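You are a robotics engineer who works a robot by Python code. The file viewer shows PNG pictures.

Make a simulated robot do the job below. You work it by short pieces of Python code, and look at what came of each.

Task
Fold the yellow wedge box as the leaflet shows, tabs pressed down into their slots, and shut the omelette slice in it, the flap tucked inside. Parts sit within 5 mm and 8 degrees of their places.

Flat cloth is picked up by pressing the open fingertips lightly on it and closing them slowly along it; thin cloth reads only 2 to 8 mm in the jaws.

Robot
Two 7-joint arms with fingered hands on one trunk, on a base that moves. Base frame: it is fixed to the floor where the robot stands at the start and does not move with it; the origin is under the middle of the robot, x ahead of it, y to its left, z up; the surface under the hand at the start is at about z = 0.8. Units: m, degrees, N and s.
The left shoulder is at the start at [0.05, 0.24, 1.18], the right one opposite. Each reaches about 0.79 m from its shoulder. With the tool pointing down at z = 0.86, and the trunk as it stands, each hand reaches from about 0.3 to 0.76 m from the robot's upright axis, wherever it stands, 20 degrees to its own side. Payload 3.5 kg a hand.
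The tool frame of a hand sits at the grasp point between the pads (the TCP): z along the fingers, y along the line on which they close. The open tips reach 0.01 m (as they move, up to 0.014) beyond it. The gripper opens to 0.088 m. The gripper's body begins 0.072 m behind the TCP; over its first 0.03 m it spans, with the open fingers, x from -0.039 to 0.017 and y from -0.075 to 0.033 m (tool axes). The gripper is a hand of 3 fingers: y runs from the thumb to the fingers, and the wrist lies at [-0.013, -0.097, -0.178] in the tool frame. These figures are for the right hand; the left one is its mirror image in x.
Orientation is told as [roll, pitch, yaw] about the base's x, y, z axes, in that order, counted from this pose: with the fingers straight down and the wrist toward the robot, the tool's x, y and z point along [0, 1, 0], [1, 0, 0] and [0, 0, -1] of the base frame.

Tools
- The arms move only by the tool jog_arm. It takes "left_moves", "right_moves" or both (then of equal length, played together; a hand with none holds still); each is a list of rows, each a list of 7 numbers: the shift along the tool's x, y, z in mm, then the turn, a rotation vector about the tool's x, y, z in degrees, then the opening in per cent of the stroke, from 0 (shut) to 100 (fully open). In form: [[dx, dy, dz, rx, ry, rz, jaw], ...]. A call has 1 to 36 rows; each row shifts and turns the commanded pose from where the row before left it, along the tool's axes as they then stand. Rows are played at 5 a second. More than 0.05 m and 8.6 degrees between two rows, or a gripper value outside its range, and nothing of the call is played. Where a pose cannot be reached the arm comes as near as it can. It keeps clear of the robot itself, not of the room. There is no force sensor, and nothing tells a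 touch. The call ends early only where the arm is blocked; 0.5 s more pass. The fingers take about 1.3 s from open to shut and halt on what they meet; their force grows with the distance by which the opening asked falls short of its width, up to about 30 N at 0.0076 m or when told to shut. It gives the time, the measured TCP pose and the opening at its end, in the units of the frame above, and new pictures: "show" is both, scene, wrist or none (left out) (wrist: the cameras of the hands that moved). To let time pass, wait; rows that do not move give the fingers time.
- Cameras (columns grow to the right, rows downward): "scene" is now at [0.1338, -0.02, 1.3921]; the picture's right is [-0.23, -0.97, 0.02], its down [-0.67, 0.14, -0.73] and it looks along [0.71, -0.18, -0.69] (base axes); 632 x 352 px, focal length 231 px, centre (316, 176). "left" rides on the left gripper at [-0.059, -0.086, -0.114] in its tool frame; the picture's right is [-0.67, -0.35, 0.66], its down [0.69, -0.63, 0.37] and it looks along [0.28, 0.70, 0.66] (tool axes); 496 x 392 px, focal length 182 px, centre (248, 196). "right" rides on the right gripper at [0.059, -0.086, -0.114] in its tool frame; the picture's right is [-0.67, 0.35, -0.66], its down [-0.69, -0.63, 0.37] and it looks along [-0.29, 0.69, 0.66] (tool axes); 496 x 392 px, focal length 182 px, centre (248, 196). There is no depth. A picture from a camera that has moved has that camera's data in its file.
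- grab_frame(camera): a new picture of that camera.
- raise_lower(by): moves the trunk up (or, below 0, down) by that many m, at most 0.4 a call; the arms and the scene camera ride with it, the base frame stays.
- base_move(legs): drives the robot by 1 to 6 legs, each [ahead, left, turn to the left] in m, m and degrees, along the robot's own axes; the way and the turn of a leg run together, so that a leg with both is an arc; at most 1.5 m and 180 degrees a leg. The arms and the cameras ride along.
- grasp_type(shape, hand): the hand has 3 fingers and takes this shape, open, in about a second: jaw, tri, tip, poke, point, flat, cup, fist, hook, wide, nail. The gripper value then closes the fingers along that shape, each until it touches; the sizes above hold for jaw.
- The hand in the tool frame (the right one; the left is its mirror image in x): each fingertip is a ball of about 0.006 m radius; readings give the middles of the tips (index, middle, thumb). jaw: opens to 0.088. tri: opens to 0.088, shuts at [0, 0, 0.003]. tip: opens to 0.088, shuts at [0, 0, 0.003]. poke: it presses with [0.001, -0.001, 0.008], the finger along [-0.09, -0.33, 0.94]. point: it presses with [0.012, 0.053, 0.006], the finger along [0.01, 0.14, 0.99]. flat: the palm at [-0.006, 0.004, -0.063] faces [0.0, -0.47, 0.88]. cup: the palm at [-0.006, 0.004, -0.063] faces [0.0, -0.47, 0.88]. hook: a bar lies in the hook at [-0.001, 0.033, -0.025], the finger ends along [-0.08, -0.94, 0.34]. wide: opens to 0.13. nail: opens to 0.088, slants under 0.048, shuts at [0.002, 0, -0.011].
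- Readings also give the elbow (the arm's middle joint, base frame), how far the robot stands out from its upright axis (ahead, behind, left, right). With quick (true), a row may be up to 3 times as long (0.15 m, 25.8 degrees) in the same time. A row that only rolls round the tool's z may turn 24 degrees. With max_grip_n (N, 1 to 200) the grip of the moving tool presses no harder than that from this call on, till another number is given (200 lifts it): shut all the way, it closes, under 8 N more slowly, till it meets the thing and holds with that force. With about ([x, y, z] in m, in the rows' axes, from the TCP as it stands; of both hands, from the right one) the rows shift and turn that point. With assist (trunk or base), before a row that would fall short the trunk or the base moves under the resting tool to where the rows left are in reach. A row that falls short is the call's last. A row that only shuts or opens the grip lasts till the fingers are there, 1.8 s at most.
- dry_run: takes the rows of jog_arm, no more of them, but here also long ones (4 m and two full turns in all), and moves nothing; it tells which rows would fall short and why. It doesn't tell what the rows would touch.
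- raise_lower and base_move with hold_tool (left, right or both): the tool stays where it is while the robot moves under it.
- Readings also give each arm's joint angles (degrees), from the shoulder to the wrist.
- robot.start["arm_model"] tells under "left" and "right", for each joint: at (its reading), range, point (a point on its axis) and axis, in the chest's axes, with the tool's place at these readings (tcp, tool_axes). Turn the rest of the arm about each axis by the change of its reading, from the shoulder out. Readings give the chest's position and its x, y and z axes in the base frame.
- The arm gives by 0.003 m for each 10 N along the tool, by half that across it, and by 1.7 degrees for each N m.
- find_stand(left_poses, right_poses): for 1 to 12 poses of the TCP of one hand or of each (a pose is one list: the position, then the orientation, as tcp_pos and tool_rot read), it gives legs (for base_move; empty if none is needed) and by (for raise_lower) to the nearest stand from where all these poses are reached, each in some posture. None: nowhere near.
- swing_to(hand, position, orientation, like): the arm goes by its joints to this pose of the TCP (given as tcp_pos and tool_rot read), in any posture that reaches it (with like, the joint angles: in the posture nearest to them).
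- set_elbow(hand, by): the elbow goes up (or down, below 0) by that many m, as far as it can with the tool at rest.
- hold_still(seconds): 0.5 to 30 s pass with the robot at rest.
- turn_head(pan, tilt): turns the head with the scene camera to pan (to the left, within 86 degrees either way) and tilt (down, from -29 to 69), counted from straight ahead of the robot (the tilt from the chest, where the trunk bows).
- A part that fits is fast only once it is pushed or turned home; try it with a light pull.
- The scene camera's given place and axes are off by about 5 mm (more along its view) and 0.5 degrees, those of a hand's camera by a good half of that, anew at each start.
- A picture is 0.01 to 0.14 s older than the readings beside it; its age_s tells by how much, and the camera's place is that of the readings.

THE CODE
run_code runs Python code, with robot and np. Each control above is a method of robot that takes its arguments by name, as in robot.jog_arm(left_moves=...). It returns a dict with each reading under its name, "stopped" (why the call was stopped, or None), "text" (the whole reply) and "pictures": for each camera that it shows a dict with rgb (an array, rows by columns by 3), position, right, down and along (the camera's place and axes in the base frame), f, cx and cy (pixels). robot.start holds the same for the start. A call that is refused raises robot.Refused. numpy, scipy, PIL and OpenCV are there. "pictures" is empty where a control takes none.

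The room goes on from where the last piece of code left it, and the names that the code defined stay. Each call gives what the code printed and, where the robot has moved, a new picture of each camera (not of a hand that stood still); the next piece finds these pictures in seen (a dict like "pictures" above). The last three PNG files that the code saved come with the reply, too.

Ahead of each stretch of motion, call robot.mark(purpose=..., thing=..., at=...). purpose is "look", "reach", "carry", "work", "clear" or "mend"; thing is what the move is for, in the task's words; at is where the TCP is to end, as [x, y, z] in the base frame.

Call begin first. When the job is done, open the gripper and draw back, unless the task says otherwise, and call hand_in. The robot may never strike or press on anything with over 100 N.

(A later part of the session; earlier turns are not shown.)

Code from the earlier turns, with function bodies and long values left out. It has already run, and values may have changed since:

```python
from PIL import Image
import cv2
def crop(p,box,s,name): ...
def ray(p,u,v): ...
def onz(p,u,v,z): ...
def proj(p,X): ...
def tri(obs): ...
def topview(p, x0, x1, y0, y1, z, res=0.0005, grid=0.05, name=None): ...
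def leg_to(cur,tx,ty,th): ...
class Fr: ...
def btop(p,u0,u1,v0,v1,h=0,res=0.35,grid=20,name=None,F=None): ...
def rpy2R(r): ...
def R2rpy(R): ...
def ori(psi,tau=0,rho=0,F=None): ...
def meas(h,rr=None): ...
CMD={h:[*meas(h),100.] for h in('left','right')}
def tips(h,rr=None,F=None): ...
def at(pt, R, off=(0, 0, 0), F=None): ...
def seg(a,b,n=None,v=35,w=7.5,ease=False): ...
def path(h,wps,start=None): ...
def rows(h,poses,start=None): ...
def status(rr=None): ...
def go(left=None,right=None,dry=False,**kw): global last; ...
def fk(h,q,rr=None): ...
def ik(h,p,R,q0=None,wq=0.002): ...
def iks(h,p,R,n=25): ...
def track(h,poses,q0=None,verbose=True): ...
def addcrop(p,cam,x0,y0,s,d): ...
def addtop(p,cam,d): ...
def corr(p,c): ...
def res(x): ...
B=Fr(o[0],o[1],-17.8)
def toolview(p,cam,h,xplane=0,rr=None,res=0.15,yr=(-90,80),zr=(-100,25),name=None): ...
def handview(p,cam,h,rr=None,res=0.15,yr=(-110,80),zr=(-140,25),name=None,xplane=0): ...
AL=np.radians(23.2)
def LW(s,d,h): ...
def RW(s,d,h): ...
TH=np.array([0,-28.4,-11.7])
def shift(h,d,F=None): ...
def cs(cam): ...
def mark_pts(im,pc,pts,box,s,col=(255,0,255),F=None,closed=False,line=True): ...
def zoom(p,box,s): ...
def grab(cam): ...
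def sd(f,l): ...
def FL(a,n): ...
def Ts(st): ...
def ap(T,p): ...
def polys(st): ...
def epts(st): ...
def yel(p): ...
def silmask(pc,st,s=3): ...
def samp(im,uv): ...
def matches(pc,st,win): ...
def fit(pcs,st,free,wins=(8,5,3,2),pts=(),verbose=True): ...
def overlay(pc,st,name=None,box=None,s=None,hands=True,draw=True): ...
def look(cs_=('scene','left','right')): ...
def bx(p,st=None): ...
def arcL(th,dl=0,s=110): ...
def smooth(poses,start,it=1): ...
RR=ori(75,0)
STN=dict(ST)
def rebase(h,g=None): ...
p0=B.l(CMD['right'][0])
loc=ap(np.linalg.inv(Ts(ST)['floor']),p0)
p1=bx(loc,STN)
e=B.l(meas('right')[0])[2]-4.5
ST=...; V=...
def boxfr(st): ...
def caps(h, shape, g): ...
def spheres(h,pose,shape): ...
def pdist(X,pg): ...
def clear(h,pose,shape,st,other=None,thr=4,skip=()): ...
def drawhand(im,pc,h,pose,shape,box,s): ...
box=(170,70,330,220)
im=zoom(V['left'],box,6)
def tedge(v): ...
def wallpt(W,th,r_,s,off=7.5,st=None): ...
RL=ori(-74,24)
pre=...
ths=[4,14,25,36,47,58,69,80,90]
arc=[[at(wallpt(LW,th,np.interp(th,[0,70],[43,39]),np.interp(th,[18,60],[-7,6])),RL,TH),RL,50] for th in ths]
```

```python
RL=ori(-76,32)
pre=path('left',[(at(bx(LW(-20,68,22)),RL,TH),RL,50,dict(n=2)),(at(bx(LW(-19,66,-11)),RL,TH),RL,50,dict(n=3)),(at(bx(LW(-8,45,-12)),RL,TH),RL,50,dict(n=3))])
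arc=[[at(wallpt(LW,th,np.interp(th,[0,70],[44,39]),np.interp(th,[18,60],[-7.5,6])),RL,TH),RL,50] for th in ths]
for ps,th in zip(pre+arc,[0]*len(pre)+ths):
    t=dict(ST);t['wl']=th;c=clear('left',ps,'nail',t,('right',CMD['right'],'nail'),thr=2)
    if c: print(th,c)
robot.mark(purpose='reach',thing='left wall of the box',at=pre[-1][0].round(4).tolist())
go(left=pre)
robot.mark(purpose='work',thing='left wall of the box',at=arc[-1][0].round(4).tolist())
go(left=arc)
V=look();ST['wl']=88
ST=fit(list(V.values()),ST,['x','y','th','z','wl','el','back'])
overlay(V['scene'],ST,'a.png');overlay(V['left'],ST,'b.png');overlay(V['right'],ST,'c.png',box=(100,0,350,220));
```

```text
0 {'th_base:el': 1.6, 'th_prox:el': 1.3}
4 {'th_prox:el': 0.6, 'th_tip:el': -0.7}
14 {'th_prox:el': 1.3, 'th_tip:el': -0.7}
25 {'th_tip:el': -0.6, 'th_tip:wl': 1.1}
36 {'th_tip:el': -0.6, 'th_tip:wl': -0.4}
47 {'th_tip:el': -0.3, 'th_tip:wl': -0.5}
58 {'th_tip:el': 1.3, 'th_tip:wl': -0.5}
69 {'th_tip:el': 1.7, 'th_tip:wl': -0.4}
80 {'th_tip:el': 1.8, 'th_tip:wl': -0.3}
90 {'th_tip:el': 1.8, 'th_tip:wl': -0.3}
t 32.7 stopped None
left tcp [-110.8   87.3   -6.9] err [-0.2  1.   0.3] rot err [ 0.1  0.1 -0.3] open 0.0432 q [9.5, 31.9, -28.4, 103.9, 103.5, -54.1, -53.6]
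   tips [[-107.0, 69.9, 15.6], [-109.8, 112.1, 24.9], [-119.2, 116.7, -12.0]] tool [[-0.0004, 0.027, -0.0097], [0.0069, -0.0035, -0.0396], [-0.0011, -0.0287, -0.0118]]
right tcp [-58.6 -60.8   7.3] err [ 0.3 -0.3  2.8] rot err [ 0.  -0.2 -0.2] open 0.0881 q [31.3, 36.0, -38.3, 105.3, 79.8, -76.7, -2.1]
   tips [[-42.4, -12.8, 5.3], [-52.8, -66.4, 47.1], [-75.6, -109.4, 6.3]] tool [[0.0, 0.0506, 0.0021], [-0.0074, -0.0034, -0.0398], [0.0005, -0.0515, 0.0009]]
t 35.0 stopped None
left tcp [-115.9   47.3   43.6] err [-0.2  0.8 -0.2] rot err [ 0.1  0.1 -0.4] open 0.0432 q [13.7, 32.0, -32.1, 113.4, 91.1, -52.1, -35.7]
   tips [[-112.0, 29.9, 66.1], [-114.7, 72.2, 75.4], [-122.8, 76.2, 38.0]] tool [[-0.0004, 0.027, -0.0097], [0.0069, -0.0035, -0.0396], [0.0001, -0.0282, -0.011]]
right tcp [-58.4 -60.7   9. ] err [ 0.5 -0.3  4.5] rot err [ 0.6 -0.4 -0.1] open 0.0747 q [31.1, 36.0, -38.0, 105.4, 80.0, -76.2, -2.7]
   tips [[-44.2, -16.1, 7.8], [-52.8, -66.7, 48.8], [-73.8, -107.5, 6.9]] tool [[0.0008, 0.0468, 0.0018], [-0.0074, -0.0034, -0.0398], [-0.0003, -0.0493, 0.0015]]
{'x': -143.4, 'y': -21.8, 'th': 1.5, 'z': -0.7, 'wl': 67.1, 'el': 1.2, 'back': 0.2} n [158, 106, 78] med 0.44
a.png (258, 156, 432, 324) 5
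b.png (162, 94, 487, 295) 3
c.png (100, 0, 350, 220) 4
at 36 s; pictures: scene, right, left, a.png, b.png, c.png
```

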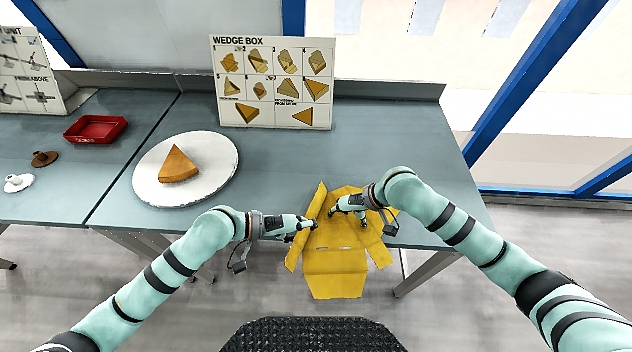

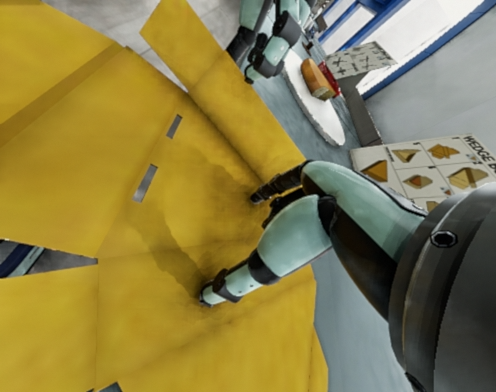

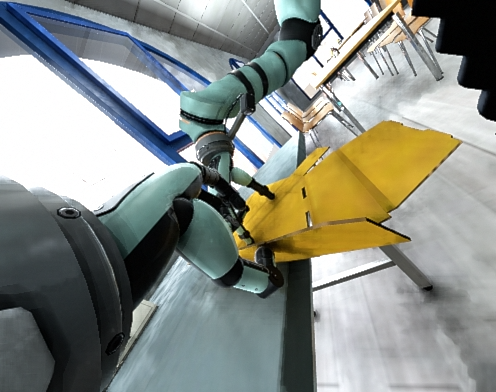

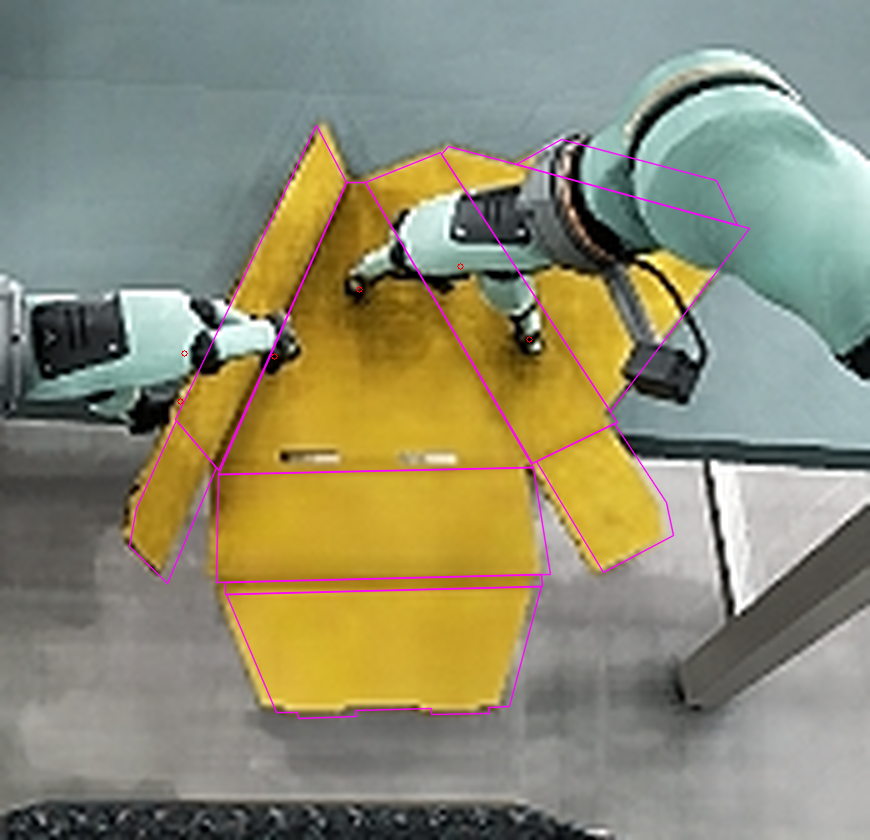

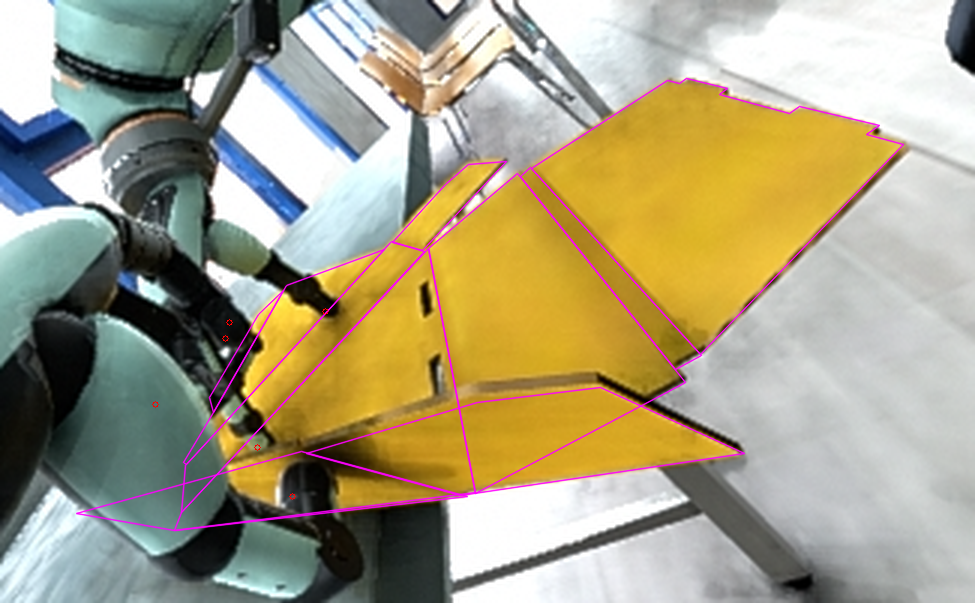

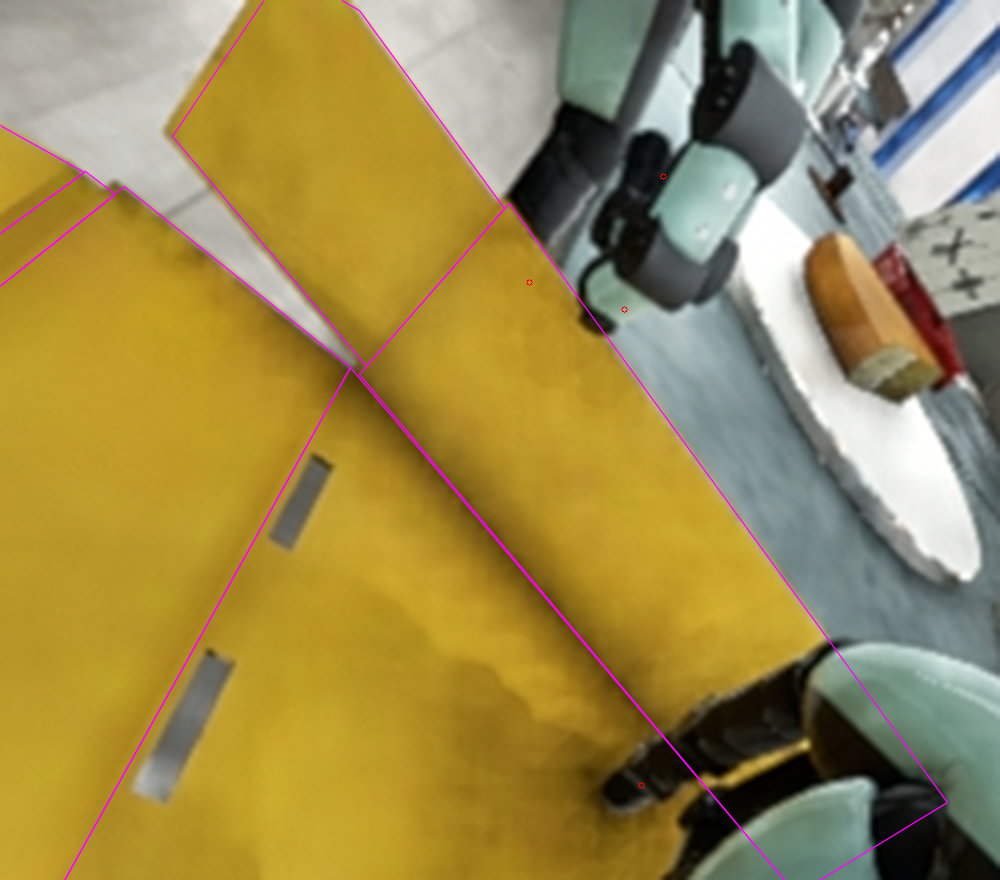

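```python
V=look();
for c in V: print(c,end=' ');t=fit([V[c]],ST,['x','y','th','wl'])
ST=fit(list(V.values()),ST,['x','y','th','z','wl','el','back'])
overlay(V['scene'],ST,'a.png');overlay(V['left'],ST,'b.png');
rr=robot.grab_frame(camera='scene');print(rr['text'])
```

```text
scene {'x': -143.5, 'y': -25.4, 'th': 2.7, 'wl': 62.8} n [160] med 0.18
left {'x': -143.8, 'y': -25.8, 'th': 2.3, 'wl': 64.0} n [117] med 0.36
right {'x': -142.2, 'y': -25.6, 'th': 2.7, 'wl': 69.9} n [84] med 0.19
{'x': -143.7, 'y': -25.7, 'th': 2.8, 'z': -0.2, 'wl': 62.9, 'el': 0.5, 'back': -0.2} n [162, 114, 83] med 0.27
a.png (259, 156, 432, 325) 5
b.png (161, 94, 482, 295) 3
taken
at 39 s; pictures: a.png, b.png
```

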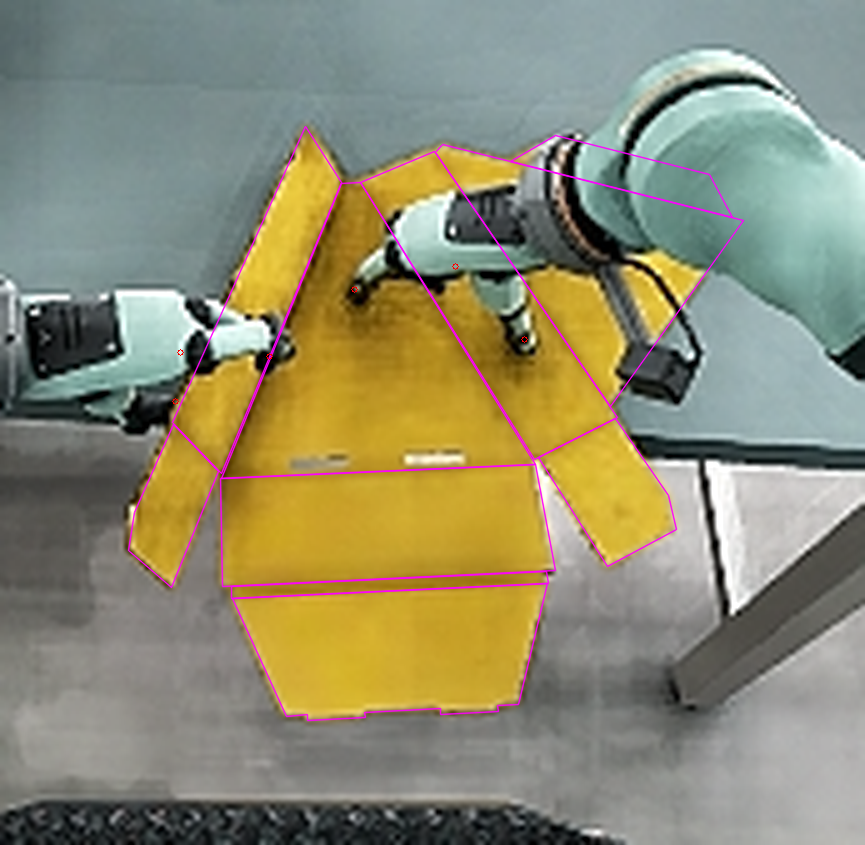

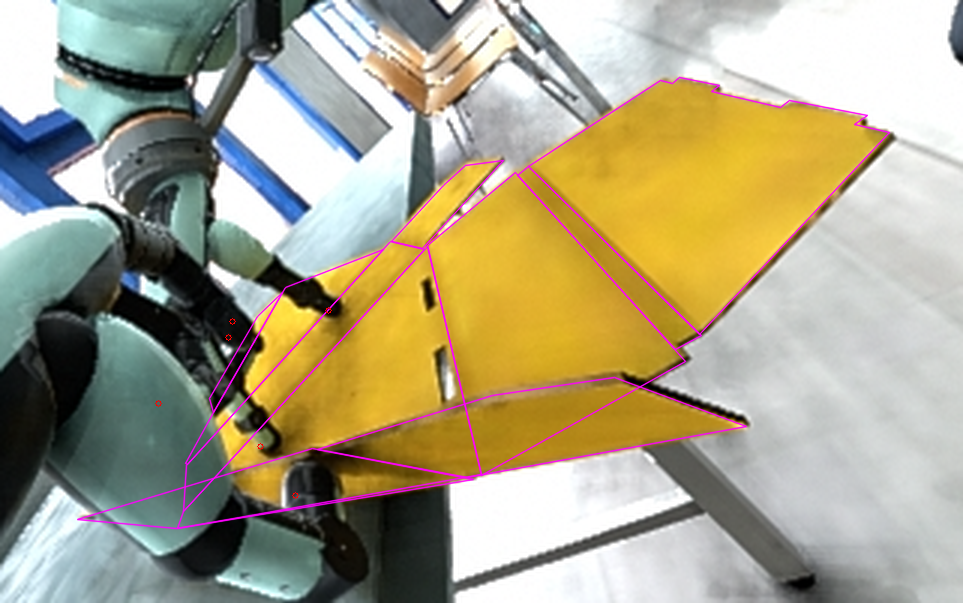

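```python
def inv(T): return np.linalg.inv(T)
def sdh(p,side='L',st=None):
    q=ap(inv(Ts(st or ST)['floor']),p);
    if side=='R': q=q*[1,-1,1]
    a=q[...,0]-2.4;b=q[...,1]-80.3
    return np.stack([a*np.cos(AL)-b*np.sin(AL),a*np.sin(AL)+b*np.cos(AL),q[...,2]],-1)
print(sdh(tips('left')).round(1),sdh(tips('right')).round(1))
RL2=ori(-88,52)
pts=[(58,40,25,ori(-78,36)),(56,40,45,ori(-81,41)),(57,40,67,ori(-84,46)),(61,41,85,ori(-87,50)),(73,41,92,RL2),(87,41,93,RL2),(101,41,93,RL2),(113,41,93,RL2),(121,41,93,RL2),(121,41,93,RL2),(104,41,93,RL2),(84,41,93,RL2),(70,41,93,RL2)]
Lp=[[at(wallpt(LW,th,r_,s),R,TH),R,50] for th,r_,s,R in pts]
for ps,(th,*_) in zip(Lp,pts):
    t=dict(ST);t['wl']=th;print(th,clear('left',ps,'nail',t,('right',CMD['right'],'nail'),thr=5),clear('right',CMD['right'],'nail',t,thr=5,skip=[(a,b) for a in('ix_tip','th_tip') for b in('floor','table','wr','lid')]))
go(left=Lp,dry=True);
```

```text
[[ 39.7 -11.6  66.3]
 [ 22.5  27.   75.5]
 [ 13.5  28.1  38.2]] [[ 119.3  -31.1    7.9]
 [ 129.   -81.5   48.9]
 [ 123.5 -127.1    7.1]]
58 {'th_tip:wl': -0.4} {}
56 {'th_tip:wl': -0.4} {}
57 {'th_tip:wl': -0.4} {}
61 {'th_tip:wl': -0.3} {}
73 {'th_tip:wl': -0.3} {}
87 {'th_tip:wl': -0.2} {}
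101 {'th_tip:wl': -0.1} {}
113 {'ix_mid:hand': 1.0, 'ix_tip:hand': -3.2, 'th_tip:wl': -0.1} {}
121 {'ix_mid:hand': -3.5, 'ix_tip:hand': -8.8, 'th_tip:wl': -0.0} {'ix_mid:wl': -0.7, 'ix_prox:wl': -1.7}
121 {'ix_mid:hand': -3.5, 'ix_tip:hand': -8.8, 'th_tip:wl': -0.0} {'ix_mid:wl': -0.7, 'ix_prox:wl': -1.7}
104 {'ix_tip:hand': 3.2, 'th_tip:wl': -0.1} {}
84 {'th_tip:wl': -0.2} {}
70 {'th_tip:wl': -0.3} {}
13 rows; every row is in reach
left fingertips at the last pose, as now bent (base frame): [[0.433, -0.359, 0.879], [0.452, -0.32, 0.874], [0.443, -0.325, 0.835]]
at 39 s; pictures: scene, right
```

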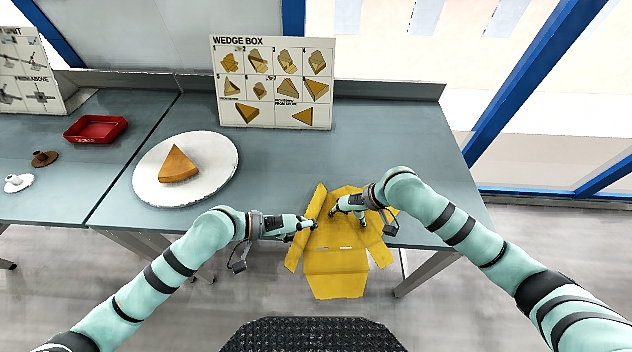

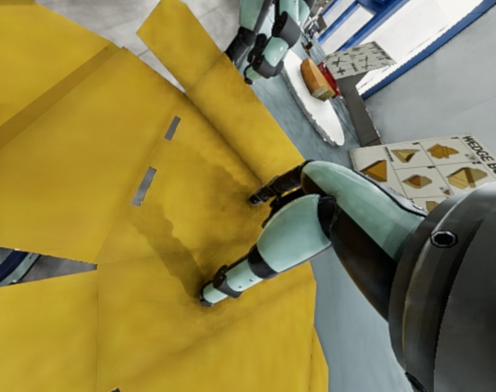

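```python
RL2=ori(-86,48)
pts=[(57,41,28,ori(-78,35)),(55,41,55,ori(-80,39)),(55,41,85,ori(-82,43)),(55,41,115,ori(-84,46)),(58,41,138,RL2),(70,41,146,RL2),(85,41,147,RL2),(100,41,147,RL2),(113,41,147,RL2),(121,41,147,RL2),(121,41,147,RL2),(104,41,147,RL2),(86,41,147,RL2),(72,41,147,RL2)]
Lp=[[at(wallpt(LW,th,r_,s),R,TH),R,50] for th,r_,s,R in pts]
for ps,(th,*_) in zip(Lp,pts):
    t=dict(ST);t['wl']=th;print(th,clear('left',ps,'nail',t,('right',CMD['right'],'nail'),thr=5))
```

```text
57 {'th_tip:wl': -0.4}
55 {'th_tip:wl': -0.4}
55 {'th_tip:wl': -0.4}
55 {'th_tip:wl': -0.4}
58 {'th_tip:wl': -0.4}
70 {'th_tip:wl': -0.3}
85 {'th_tip:wl': -0.2}
100 {'th_tip:wl': -0.1}
113 {'th_tip:wl': -0.1}
121 {'th_tip:wl': -0.0}
121 {'th_tip:wl': -0.0}
104 {'th_tip:wl': -0.1}
86 {'th_tip:wl': -0.2}
72 {'th_tip:wl': -0.3}
at 39 s; pictures: none, as the robot has not moved
```

```python
robot.mark(purpose='work',thing='left wall of the box',at=Lp[9][0].round(4).tolist())
go(left=Lp)
V=look();ST.update(wl=85)
ST=fit(list(V.values()),ST,['x','y','th','z','wl','el','back'],wins=(14,10,6,4,2))
print(sdh(tips('left')).round(1),sdh(tips('right')).round(1))
overlay(V['scene'],ST,'a.png');overlay(V['left'],ST,'b.png');overlay(V['right'],ST,'c.png',box=(100,0,350,220));
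```

```text
t 42.6 stopped None
left tcp [ 0.1 -3.7 50.4] err [-1.3  2.   0.6] rot err [ 0.2 -0.1  0.1] open 0.0432 q [33.9, 15.3, -25.1, 70.4, 128.9, -69.3, -69.0]
   tips [[0.4, -14.6, 76.9], [4.6, 28.4, 74.4], [-3.2, 24.3, 36.9]] tool [[-0.0004, 0.027, -0.0097], [0.0069, -0.0035, -0.0396], [-0.0013, -0.0289, -0.0118]]
right tcp [-58.4 -60.6  10. ] err [ 0.4 -0.2  5.5] rot err [ 0.6 -0.4 -0.2] open 0.0817 q [31.1, 36.0, -38.0, 105.6, 80.0, -76.1, -2.6]
   tips [[-45.2, -21.9, 6.2], [-52.8, -66.6, 49.8], [-73.9, -107.4, 7.9]] tool [[-0.0001, 0.0408, 0.0043], [-0.0074, -0.0034, -0.0398], [-0.0003, -0.0493, 0.0015]]
{'x': -144.0, 'y': -26.5, 'th': 2.6, 'z': -0.5, 'wl': 78.5, 'el': 1.9, 'back': -0.2} n [161, 28, 81] med 0.31
[[160.4 -12.9  77.4]
 [149.3  28.9  74.9]
 [143.4  22.3  37.4]] [[ 120.3  -35.8    6.7]
 [ 128.9  -80.3   50.2]
 [ 123.4 -125.9    8.4]]
a.png (264, 156, 433, 325) 5
b.png (204, 0, 496, 314) 3
c.png (100, 0, 350, 220) 4
at 43 s; pictures: scene, right, left, a.png, b.png, c.png
```

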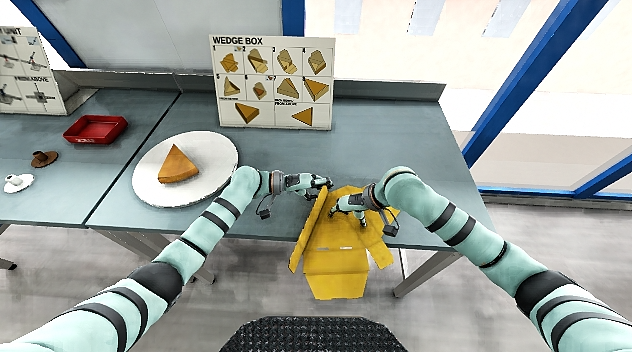

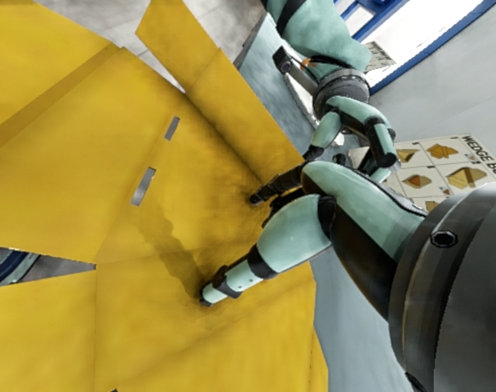

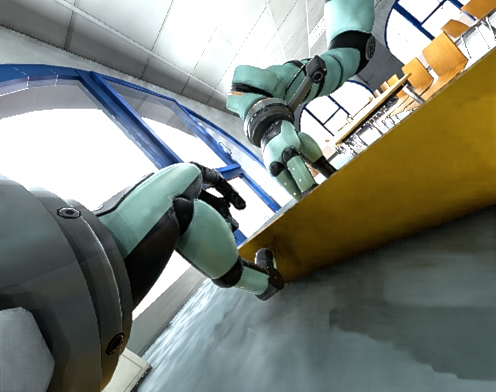

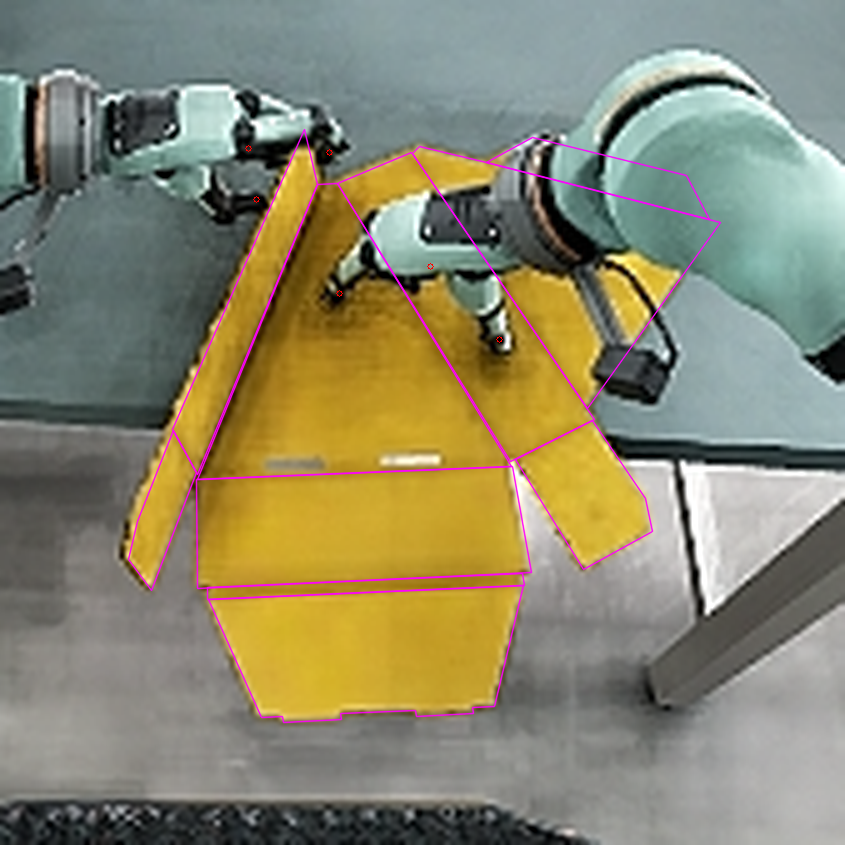

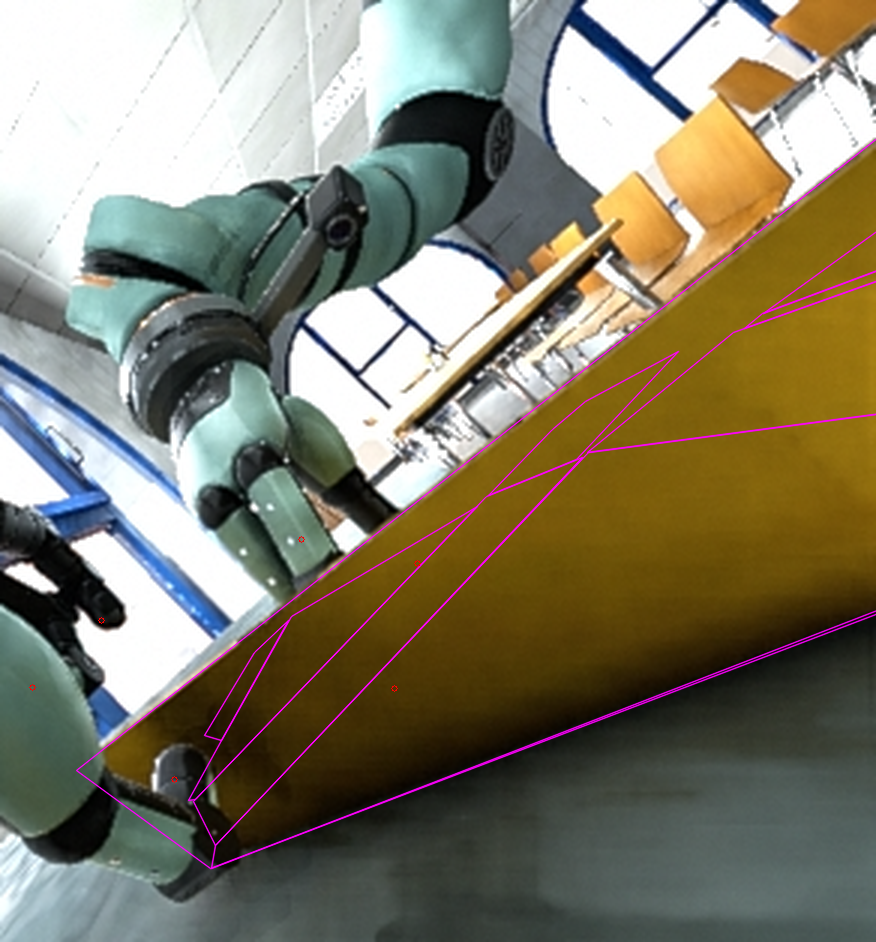

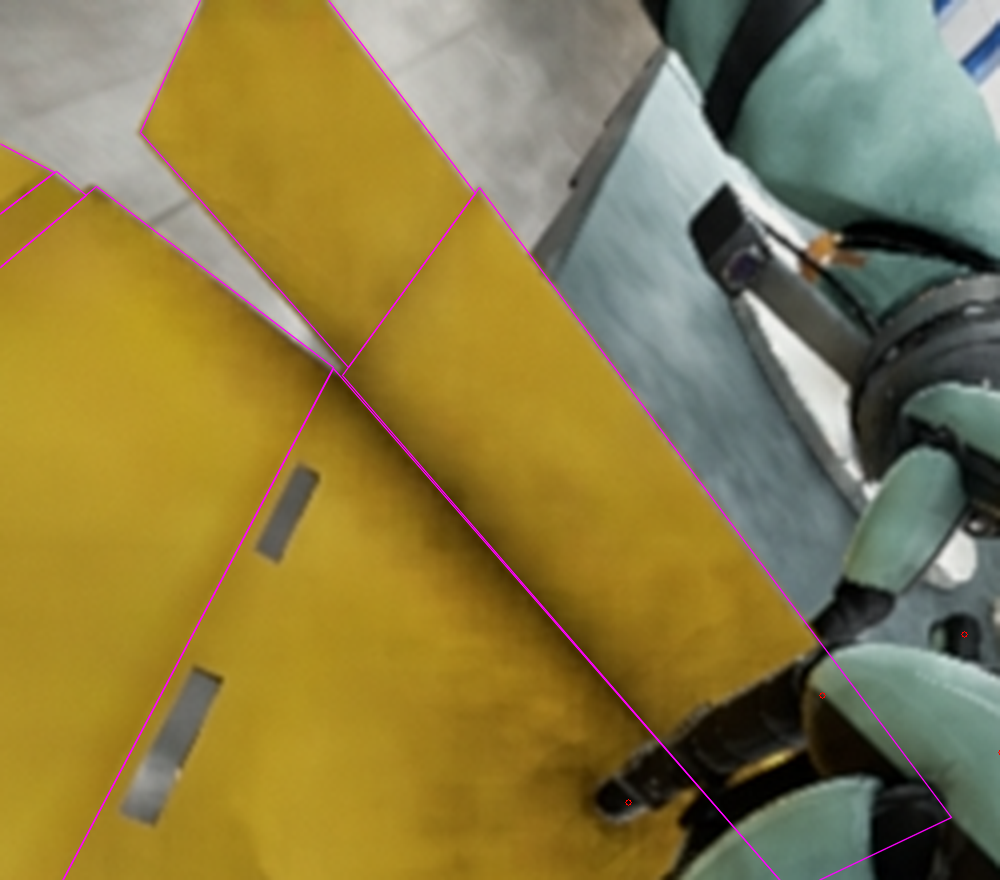

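```python
Rr=CMD['right'][1];d=-Rr[:,1]*0.017
p=CMD['right'][0]
Rp=[[p+[0,0,0.009],Rr,100],[p+d*0.6+[0,0,0.010],Rr,100],[p+d+[0,0,0.007],Rr,100],[p+d+[0,0,0.001],Rr,100],[p+d+[0,0,0.001],Rr,100]]
pts=[72,72,72,74,78,92,107,120,130,135,135,118,100,84]
Lp=[[at(wallpt(LW,th,40,145),RL2,TH),RL2,50] for th in pts]
t=dict(ST);t['wl']=133;print(clear('left',Lp[9],'nail',t,('right',Rp[-1],'nail'),thr=5),clear('right',Rp[-1],'nail',t,thr=5))
robot.mark(purpose='work',thing='left wall of the box',at=Lp[9][0].round(4).tolist())
go(left=Lp,right=Rp)
V=look();ST.update(wl=90)
ST=fit(list(V.values()),ST,['x','y','th','z','wl','el','back'],wins=(14,10,6,4,2))
print(sdh(tips('left')).round(1),sdh(tips('right')).round(1))
overlay(V['scene'],ST,'a.png');overlay(V['right'],ST,'c.png',box=(100,0,350,220));
```

```text
{'th_prox:wl': 2.6, 'th_tip:wl': -1.4} {'ix_mid:wl': 3.9, 'ix_tip:floor': -3.3, 'ix_tip:table': -1.5, 'th_tip:lid': 4.0, 'th_tip:table': -1.0, 'th_tip:wr': -3.3}
t 47.0 stopped None
left tcp [ -3.8 -13.4  50.2] err [-0.3  0.4 -1.6] rot err [ 0.2 -0.1  0. ] open 0.0432 q [33.4, 14.3, -25.4, 71.4, 127.2, -68.3, -68.6]
   tips [[-3.5, -24.4, 76.7], [0.8, 18.6, 74.2], [-7.1, 14.5, 36.7]] tool [[-0.0004, 0.027, -0.0097], [0.0069, -0.0035, -0.0396], [-0.0013, -0.0289, -0.0118]]
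right tcp [-62.7 -77.    8.3] err [ 1.5 -0.5  2.8] rot err [ 0.1 -0.1 -0.2] open 0.087 q [29.3, 38.0, -36.6, 106.8, 81.2, -76.7, -3.7]
   tips [[-47.2, -29.9, 6.3], [-56.9, -82.6, 48.1], [-78.4, -124.9, 6.9]] tool [[0.0004, 0.0496, 0.0021], [-0.0074, -0.0034, -0.0398], [-0.0005, -0.0504, 0.0013]]
{'x': -145.6, 'y': -28.6, 'th': 2.3, 'z': 0.1, 'wl': 85.3, 'el': 2.9, 'back': 0.0} n [169, 26, 93] med 0.28
[[160.6 -20.1  76.6]
 [149.2  21.7  74.1]
 [143.4  15.   36.6]] [[ 121.8  -40.8    6.1]
 [ 131.6  -93.5   48. ]
 [ 126.6 -140.7    6.8]]
a.png (267, 157, 434, 326) 5
c.png (100, 0, 350, 220) 4
at 47 s; pictures: scene, right, left, a.png, c.png
```

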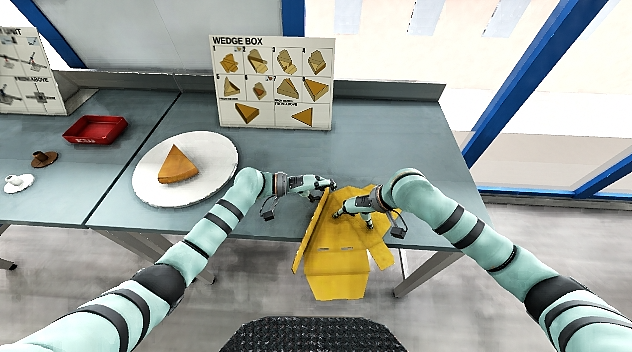

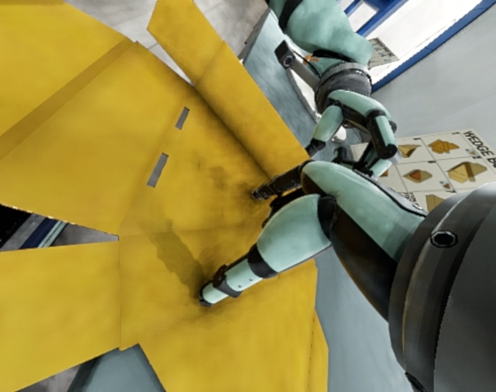

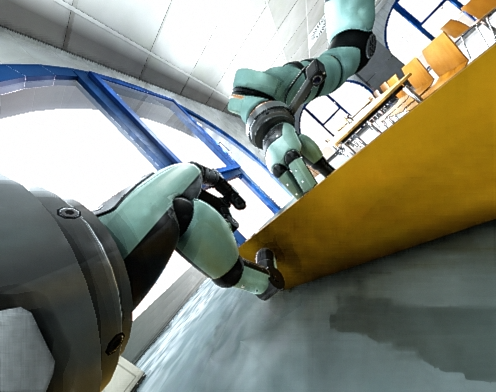

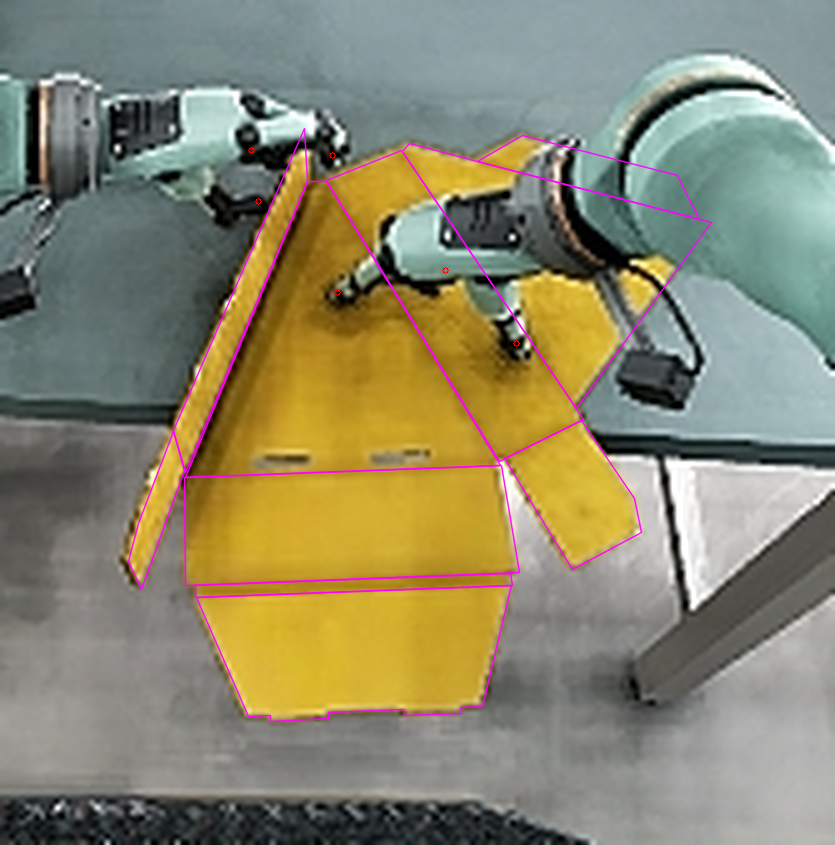

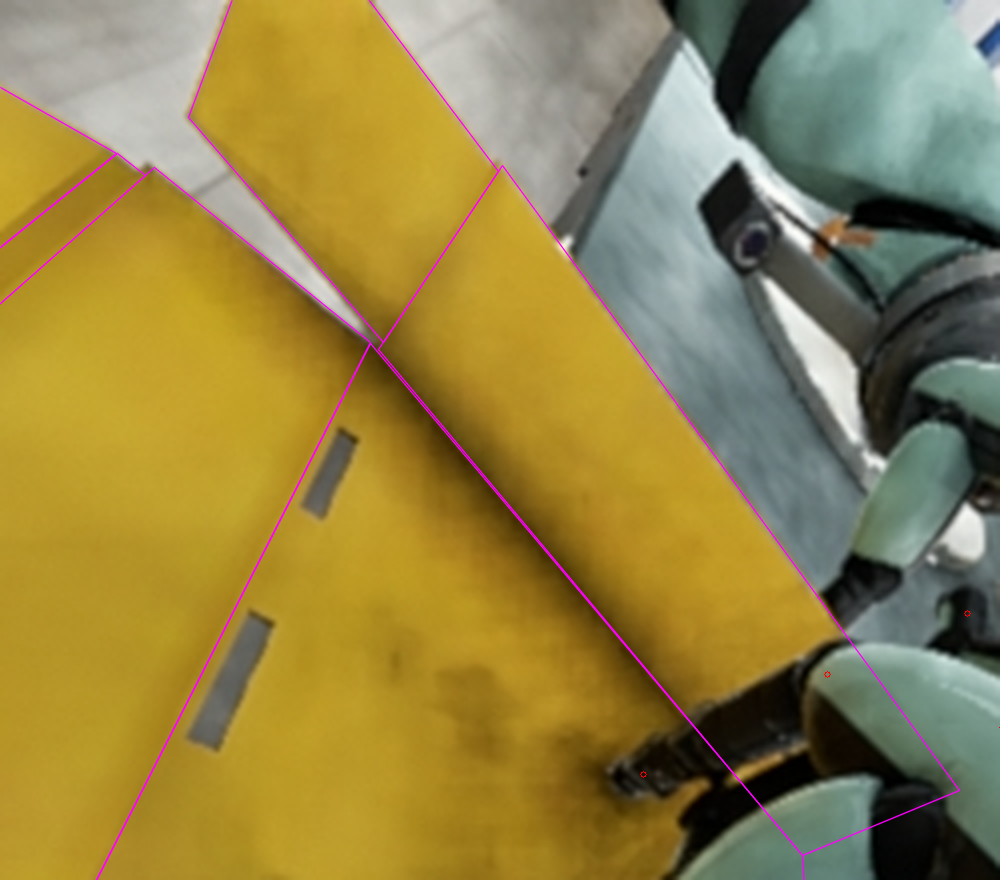

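```python
STN=dict(ST);STN.update(x=-146,y=-24,th=-8,el=0)
FN_=boxfr(STN)
def orb(psi,tau=0,rho=0,st=None): return ori(psi+(st or ST)['th'],tau,rho)
def jawy(g): return 6.5+0.435*g
gH=72
RH=orb(-62,0,0,STN);pH=at(bx(LW(32,10.5,6.5),STN),RH,(0,-jawy(gH),1.5))
hold=[pH,RH,gH]
X,rr,nn=spheres('left',hold,'jaw');print('fingers',sdh(X[nn=='ix_tip'][0],'L',STN),sdh(X[nn=='md_tip'][0],'L',STN),sdh(X[nn=='ix_tip'][0],'R',STN),sdh(X[nn=='md_tip'][0],'R',STN))
for th in(120,135,142):
    t=dict(STN);t['wr']=th;print(th,clear('left',hold,'jaw',t,thr=12))
def score(psi,tau,rho,g,ths_,sf):
    R=orb(psi,tau,rho,STN);worst=(99,None)
    for th in ths_:
        t=dict(STN);t['wr']=max(th,0)
        ps=[at(wallpt(RW,th,np.interp(th,[0,70],[44,40]),sf(th),st=STN),R,TH),R,g]
        c=clear('right',ps,'nail',t,('left',hold,'jaw'),thr=25,skip=[('th_tip','wr'),('th_tip','er'),('th_tip','lid')])
        for k,v in c.items():
            v=v+(5 if k in('th_prox:er','th_prox:wr','th_base:er','th_tip:table') else 0)
            if v<worst[0]: worst=(v,k,th)
    return worst
out=[]
for psi in(60,75,90,105):
    for tau in(20,32,45):
        for rho in(-45,-30,-15,0,15):
            out.append((score(psi,tau,rho,50,(-5,15,40,65,90,115,135),lambda th:-2),psi,tau,rho))
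out.sort(key=lambda o:-o[0][0])
for o in out[:12]: print(o)
```

```text
fingers [ 87.03676665 -40.1663983    6.        ] [ 95.80922   -29.2556668   5.       ] [ 94.20195056 -56.8840249    6.        ] [108.15285058 -58.0555147    5.        ]
120 {'ix_mid:lid': 10.1, 'ix_prox:lid': 9.1, 'ix_tip:floor': -1.3, 'ix_tip:table': 1.1, 'md_prox:lid': 11.7, 'md_tip:floor': -2.3, 'md_tip:table': 0.1, 'th_base:wl': -12.2, 'th_prox:wl': -6.2, 'th_tip:floor': 5.5, 'th_tip:table': 1.6, 'th_tip:wl': 2.1}
135 {'flange:flap': -16.0, 'flange:lid': 1.3, 'ix_mid:lid': -7.3, 'ix_mid:wr': 5.6, 'ix_prox:lid': -9.2, 'ix_prox:wr': 6.5, 'ix_tip:floor': -1.3, 'ix_tip:table': 1.1, 'md_mid:lid': -5.0, 'md_mid:wr': 7.5, 'md_prox:lid': -9.3, 'md_prox:wr': 8.1, 'md_tip:floor': -2.3, 'md_tip:table': 0.1, 'palm:flap': -3.6, 'palm:lid': -12.3, 'th_base:wl': -12.2, 'th_prox:wl': -6.2, 'th_tip:floor': 5.5, 'th_tip:table': 1.6, 'th_tip:wl': 2.1, 'wrist:flap': 0.9}
142 {'flange:flap': -22.2, 'flange:lid': -0.8, 'ix_mid:lid': -8.1, 'ix_mid:wr': 3.0, 'ix_prox:lid': -2.1, 'ix_prox:wr': 7.7, 'ix_tip:floor': -1.3, 'ix_tip:lid': 7.9, 'ix_tip:table': 1.1, 'ix_tip:wr': 8.6, 'md_mid:lid': -6.1, 'md_mid:wr': 4.7, 'md_prox:lid': -4.2, 'md_prox:wr': 8.4, 'md_tip:floor': -2.3, 'md_tip:lid': 9.4, 'md_tip:table': 0.1, 'md_tip:wr': 10.1, 'palm:flap': -11.9, 'palm:lid': -10.8, 'th_base:flap': 5.0, 'th_base:lid': 0.6, 'th_base:wl': -12.2, 'th_prox:wl': -6.2, 'th_tip:floor': 5.5, 'th_tip:table': 1.6, 'th_tip:wl': 2.1, 'wrist:flap': 3.9}
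((6.1, 'th_base:er', -5), 105, 45, -30)
((4.3, 'th_base:er', -5), 105, 32, -30)
((3.4, 'md_mid:lid', 115), 105, 32, -15)
((3.3, 'md_mid:lid', 90), 105, 45, -15)
((1.1, 'th_base:er', -5), 105, 45, -45)
((0.8, 'md_mid:lid', 90), 90, 45, -15)
((-0.4, 'md_mid:lid', 90), 105, 45, 0)
((-0.7, 'md_mid:lid', 115), 105, 32, 0)
((-0.7000000000000002, 'th_base:er', -5), 90, 45, -30)
((-0.9000000000000004, 'th_base:er', -5), 90, 32, -30)
((-1.0, 'ix_tip:floor', -5), 90, 20, -30)
((-1.0, 'ix_tip:floor', -5), 105, 20, -30)
at 47 s; pictures: none, as the robot has not moved
```

```python
def caps(h,shape,g):
    y=6.5+0.435*g
    sl=np.clip((100-g)/45,0,1) if shape=='nail' else 0
    tt=np.array([0,-y,1+2*(1-g/100)*(shape!='nail')-13*sl**2]);it=np.array([0 if shape!='jaw' else 5,y-.5,2.5-12*sl**2])
    a=np.radians(8+60*sl) if shape=='nail' else np.radians(0+22*(1-g/100))
    tip_=tt-20*np.array([0,np.sin(a),np.cos(a)]);tm=np.array([3,0.5*(tip_[1]-30),-44])
    C_=[(tt,tip_,6.5,'th_tip'),(tip_,tm,9,'th_prox'),(tm+[0,1,-13],(5,-33,-70),15,'th_base')]
    def finger(mcp,tip,a,nm):
        mcp=np.array(mcp,float);dip=tip+17*np.array([0,np.sin(a),-np.cos(a)]);d=dip-mcp;L=np.linalg.norm(d);l1,l2=40,24
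        L2=min(L,l1+l2-.1);x=(l1*l1-l2*l2+L2*L2)/(2*L2);hh=np.sqrt(max(l1*l1-x*x,0));e=d/L;n=np.array([0,e[2],-e[1]]);pip=mcp+e*x+n*hh
        return [(tip,dip,6.3,nm+'_tip'),(dip,pip,7.5,nm+'_mid'),(pip,mcp,8.5,nm+'_prox')]
    C_+=finger((11,16,-69),it,a,'ix')
    if shape=='jaw': C_+=finger((-14,18,-71),np.array([-9,y-.5,3]),a,'md')
    else: C_+=[((-7,-3,-40),(-8,3,-26),6.5,'md_tip'),((-8,3,-26),(-10,28,-27),7.5,'md_mid'),((-10,28,-27),(-14,18,-71),8.5,'md_prox')]
    C_+=[((8,-38,-97),(9,14,-73),12,'palm'),((-12,-38,-97),(-12,16,-75),12,'palm'),((-13,-50,-116),(-13,-58,-126),30,'flange'),((-13,-78,-153),(-13,-97,-178),43,'wrist'),((59,-86,-114),(65,-100,-127),20,'cam'),((55,-95,-130),(0,-70,-140),10,'bracket')]
    m=np.array([1 if h=='right' else -1,1,1])
    return [(np.array(a,float)*m,np.array(b,float)*m,r_,n) for a,b,r_,n in C_]
print([(n,b.round()) for a,b,r_,n in caps('right','jaw',0)[:6]])
STN.update(x=-147,y=-24,th=-6.5)
gH=72;RH=orb(-88,-3,0,STN);FT=lambda g:np.array([2,jawy(g)-.5,2.5])
hold=[at(bx((52,36,6),STN),RH,FT(gH)),RH,gH]
for th in(125,135,142):
    t=dict(STN);t['wr']=th;print(th,clear('left',hold,'jaw',t,thr=10))
PT_=np.array([-2,6,3])
sched=[(-14,44,-5,72,72),(5,43,-5,72,70),(20,43,-5,74,67),(35,42,-5,77,64),(50,42,-4,80,61),(64,42,-2,83,58),(76,42,6,86,55),(80,42,30,88,52),(81,42,58,90,49),(85,42,80,92,46),(99,42,88,92,43),(113,42,88,92,40),(125,42,88,92,38),(135,42,88,92,36)]
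for th,r_,s,psi,tau in sched:
    R=orb(psi,tau,0,STN);ps=[at(wallpt(RW,th,r_,s,st=STN),R,PT_),R,3];t=dict(STN);t['wr']=max(th,0)
    print(th,clear('right',ps,'jaw',t,('left',hold,'jaw'),thr=4))
```

```text
[('th_tip', array([  0., -14., -16.])), ('th_prox', array([  3., -22., -44.])), ('th_base', array([  5., -33., -70.])), ('ix_tip', array([  5.,  12., -13.])), ('ix_mid', array([  7.,  28., -31.])), ('ix_prox', array([ 11.,  16., -69.]))]
125 {'ix_tip:floor': -1.1, 'ix_tip:table': 1.3, 'md_tip:floor': -1.6, 'md_tip:table': 0.8, 'th_tip:table': 6.0}
135 {'flange:flap': 5.1, 'ix_tip:floor': -1.1, 'ix_tip:table': 1.3, 'md_prox:flap': 8.9, 'md_prox:lid': 2.7, 'md_tip:floor': -1.6, 'md_tip:table': 0.8, 'palm:flap': 1.3, 'palm:lid': -2.0, 'th_tip:table': 6.0}
142 {'flange:flap': -0.8, 'ix_mid:lid': 7.5, 'ix_prox:lid': -4.4, 'ix_tip:floor': -1.1, 'ix_tip:table': 1.3, 'md_mid:lid': 4.4, 'md_prox:flap': 4.5, 'md_prox:lid': -8.6, 'md_tip:floor': -1.6, 'md_tip:table': 0.8, 'palm:flap': -12.6, 'palm:lid': -10.6, 'th_tip:table': 6.0}
-14 {'ix_mid:er': -7.3, 'ix_tip:er': -1.4, 'md_mid:er': -0.7, 'md_mid:wr': 2.3, 'md_tip:er': 0.5, 'md_tip:wr': 3.5}
5 {'ix_mid:er': -3.7, 'ix_tip:er': -6.6, 'md_mid:er': 0.2, 'md_mid:wr': 2.4, 'md_tip:er': -4.3, 'md_tip:lid': 2.8, 'md_tip:wr': -3.1}
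20 {'ix_mid:er': -4.5, 'ix_tip:er': -6.4, 'md_mid:er': 1.5, 'md_mid:wr': 2.6, 'md_tip:er': -2.0, 'md_tip:lid': 3.3, 'md_tip:wr': -1.8}
35 {'ix_mid:er': -4.4, 'ix_tip:er': -5.6, 'md_mid:er': 2.5, 'md_mid:wr': 2.9, 'md_tip:er': -0.3, 'md_tip:lid': 3.8, 'md_tip:wr': -0.3}
50 {'ix_mid:er': -1.9, 'ix_tip:er': -4.3, 'ix_tip:wr': 3.3, 'md_tip:er': 1.9, 'md_tip:wr': 1.6}
64 {'ix_mid:er': 0.9, 'ix_tip:er': -3.6, 'ix_tip:wr': 1.6, 'md_tip:er': 3.5, 'md_tip:wr': 2.5}
76 {'ix_mid:er': 3.3, 'ix_mid:wr': 3.3, 'ix_tip:er': -3.3, 'ix_tip:lid': 3.6, 'ix_tip:wr': -3.3, 'md_tip:wr': 2.6}
80 {'ix_mid:lid': 0.4, 'ix_mid:wr': 3.1, 'ix_prox:lid': -0.3, 'ix_tip:lid': -0.5, 'ix_tip:wr': -3.1, 'md_tip:wr': 2.4}
81 {'ix_mid:lid': -0.7, 'ix_mid:wr': 3.1, 'ix_prox:lid': -1.7, 'ix_tip:lid': -0.5, 'ix_tip:wr': -3.0, 'md_tip:wr': 2.2}
85 {'ix_mid:lid': 0.6, 'ix_mid:wr': 3.7, 'ix_prox:lid': -0.4, 'ix_tip:lid': -0.1, 'ix_tip:wr': -2.7, 'md_tip:wr': 2.0}
99 {'ix_tip:lid': 1.7, 'ix_tip:wr': -2.5, 'md_tip:wr': 2.2}
113 {'ix_tip:lid': 1.8, 'ix_tip:wr': -2.0, 'md_tip:wr': 2.2}
125 {'ix_tip:lid': 1.7, 'ix_tip:wr': -1.5, 'md_tip:wr': 2.1, 'th_tip:wr': 3.1}
135 {'ix_tip:lid': 1.8, 'ix_tip:wr': -1.1, 'md_tip:wr': 2.0, 'th_tip:wr': 1.4}
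at 47 s; pictures: none, as the robot has not moved
```

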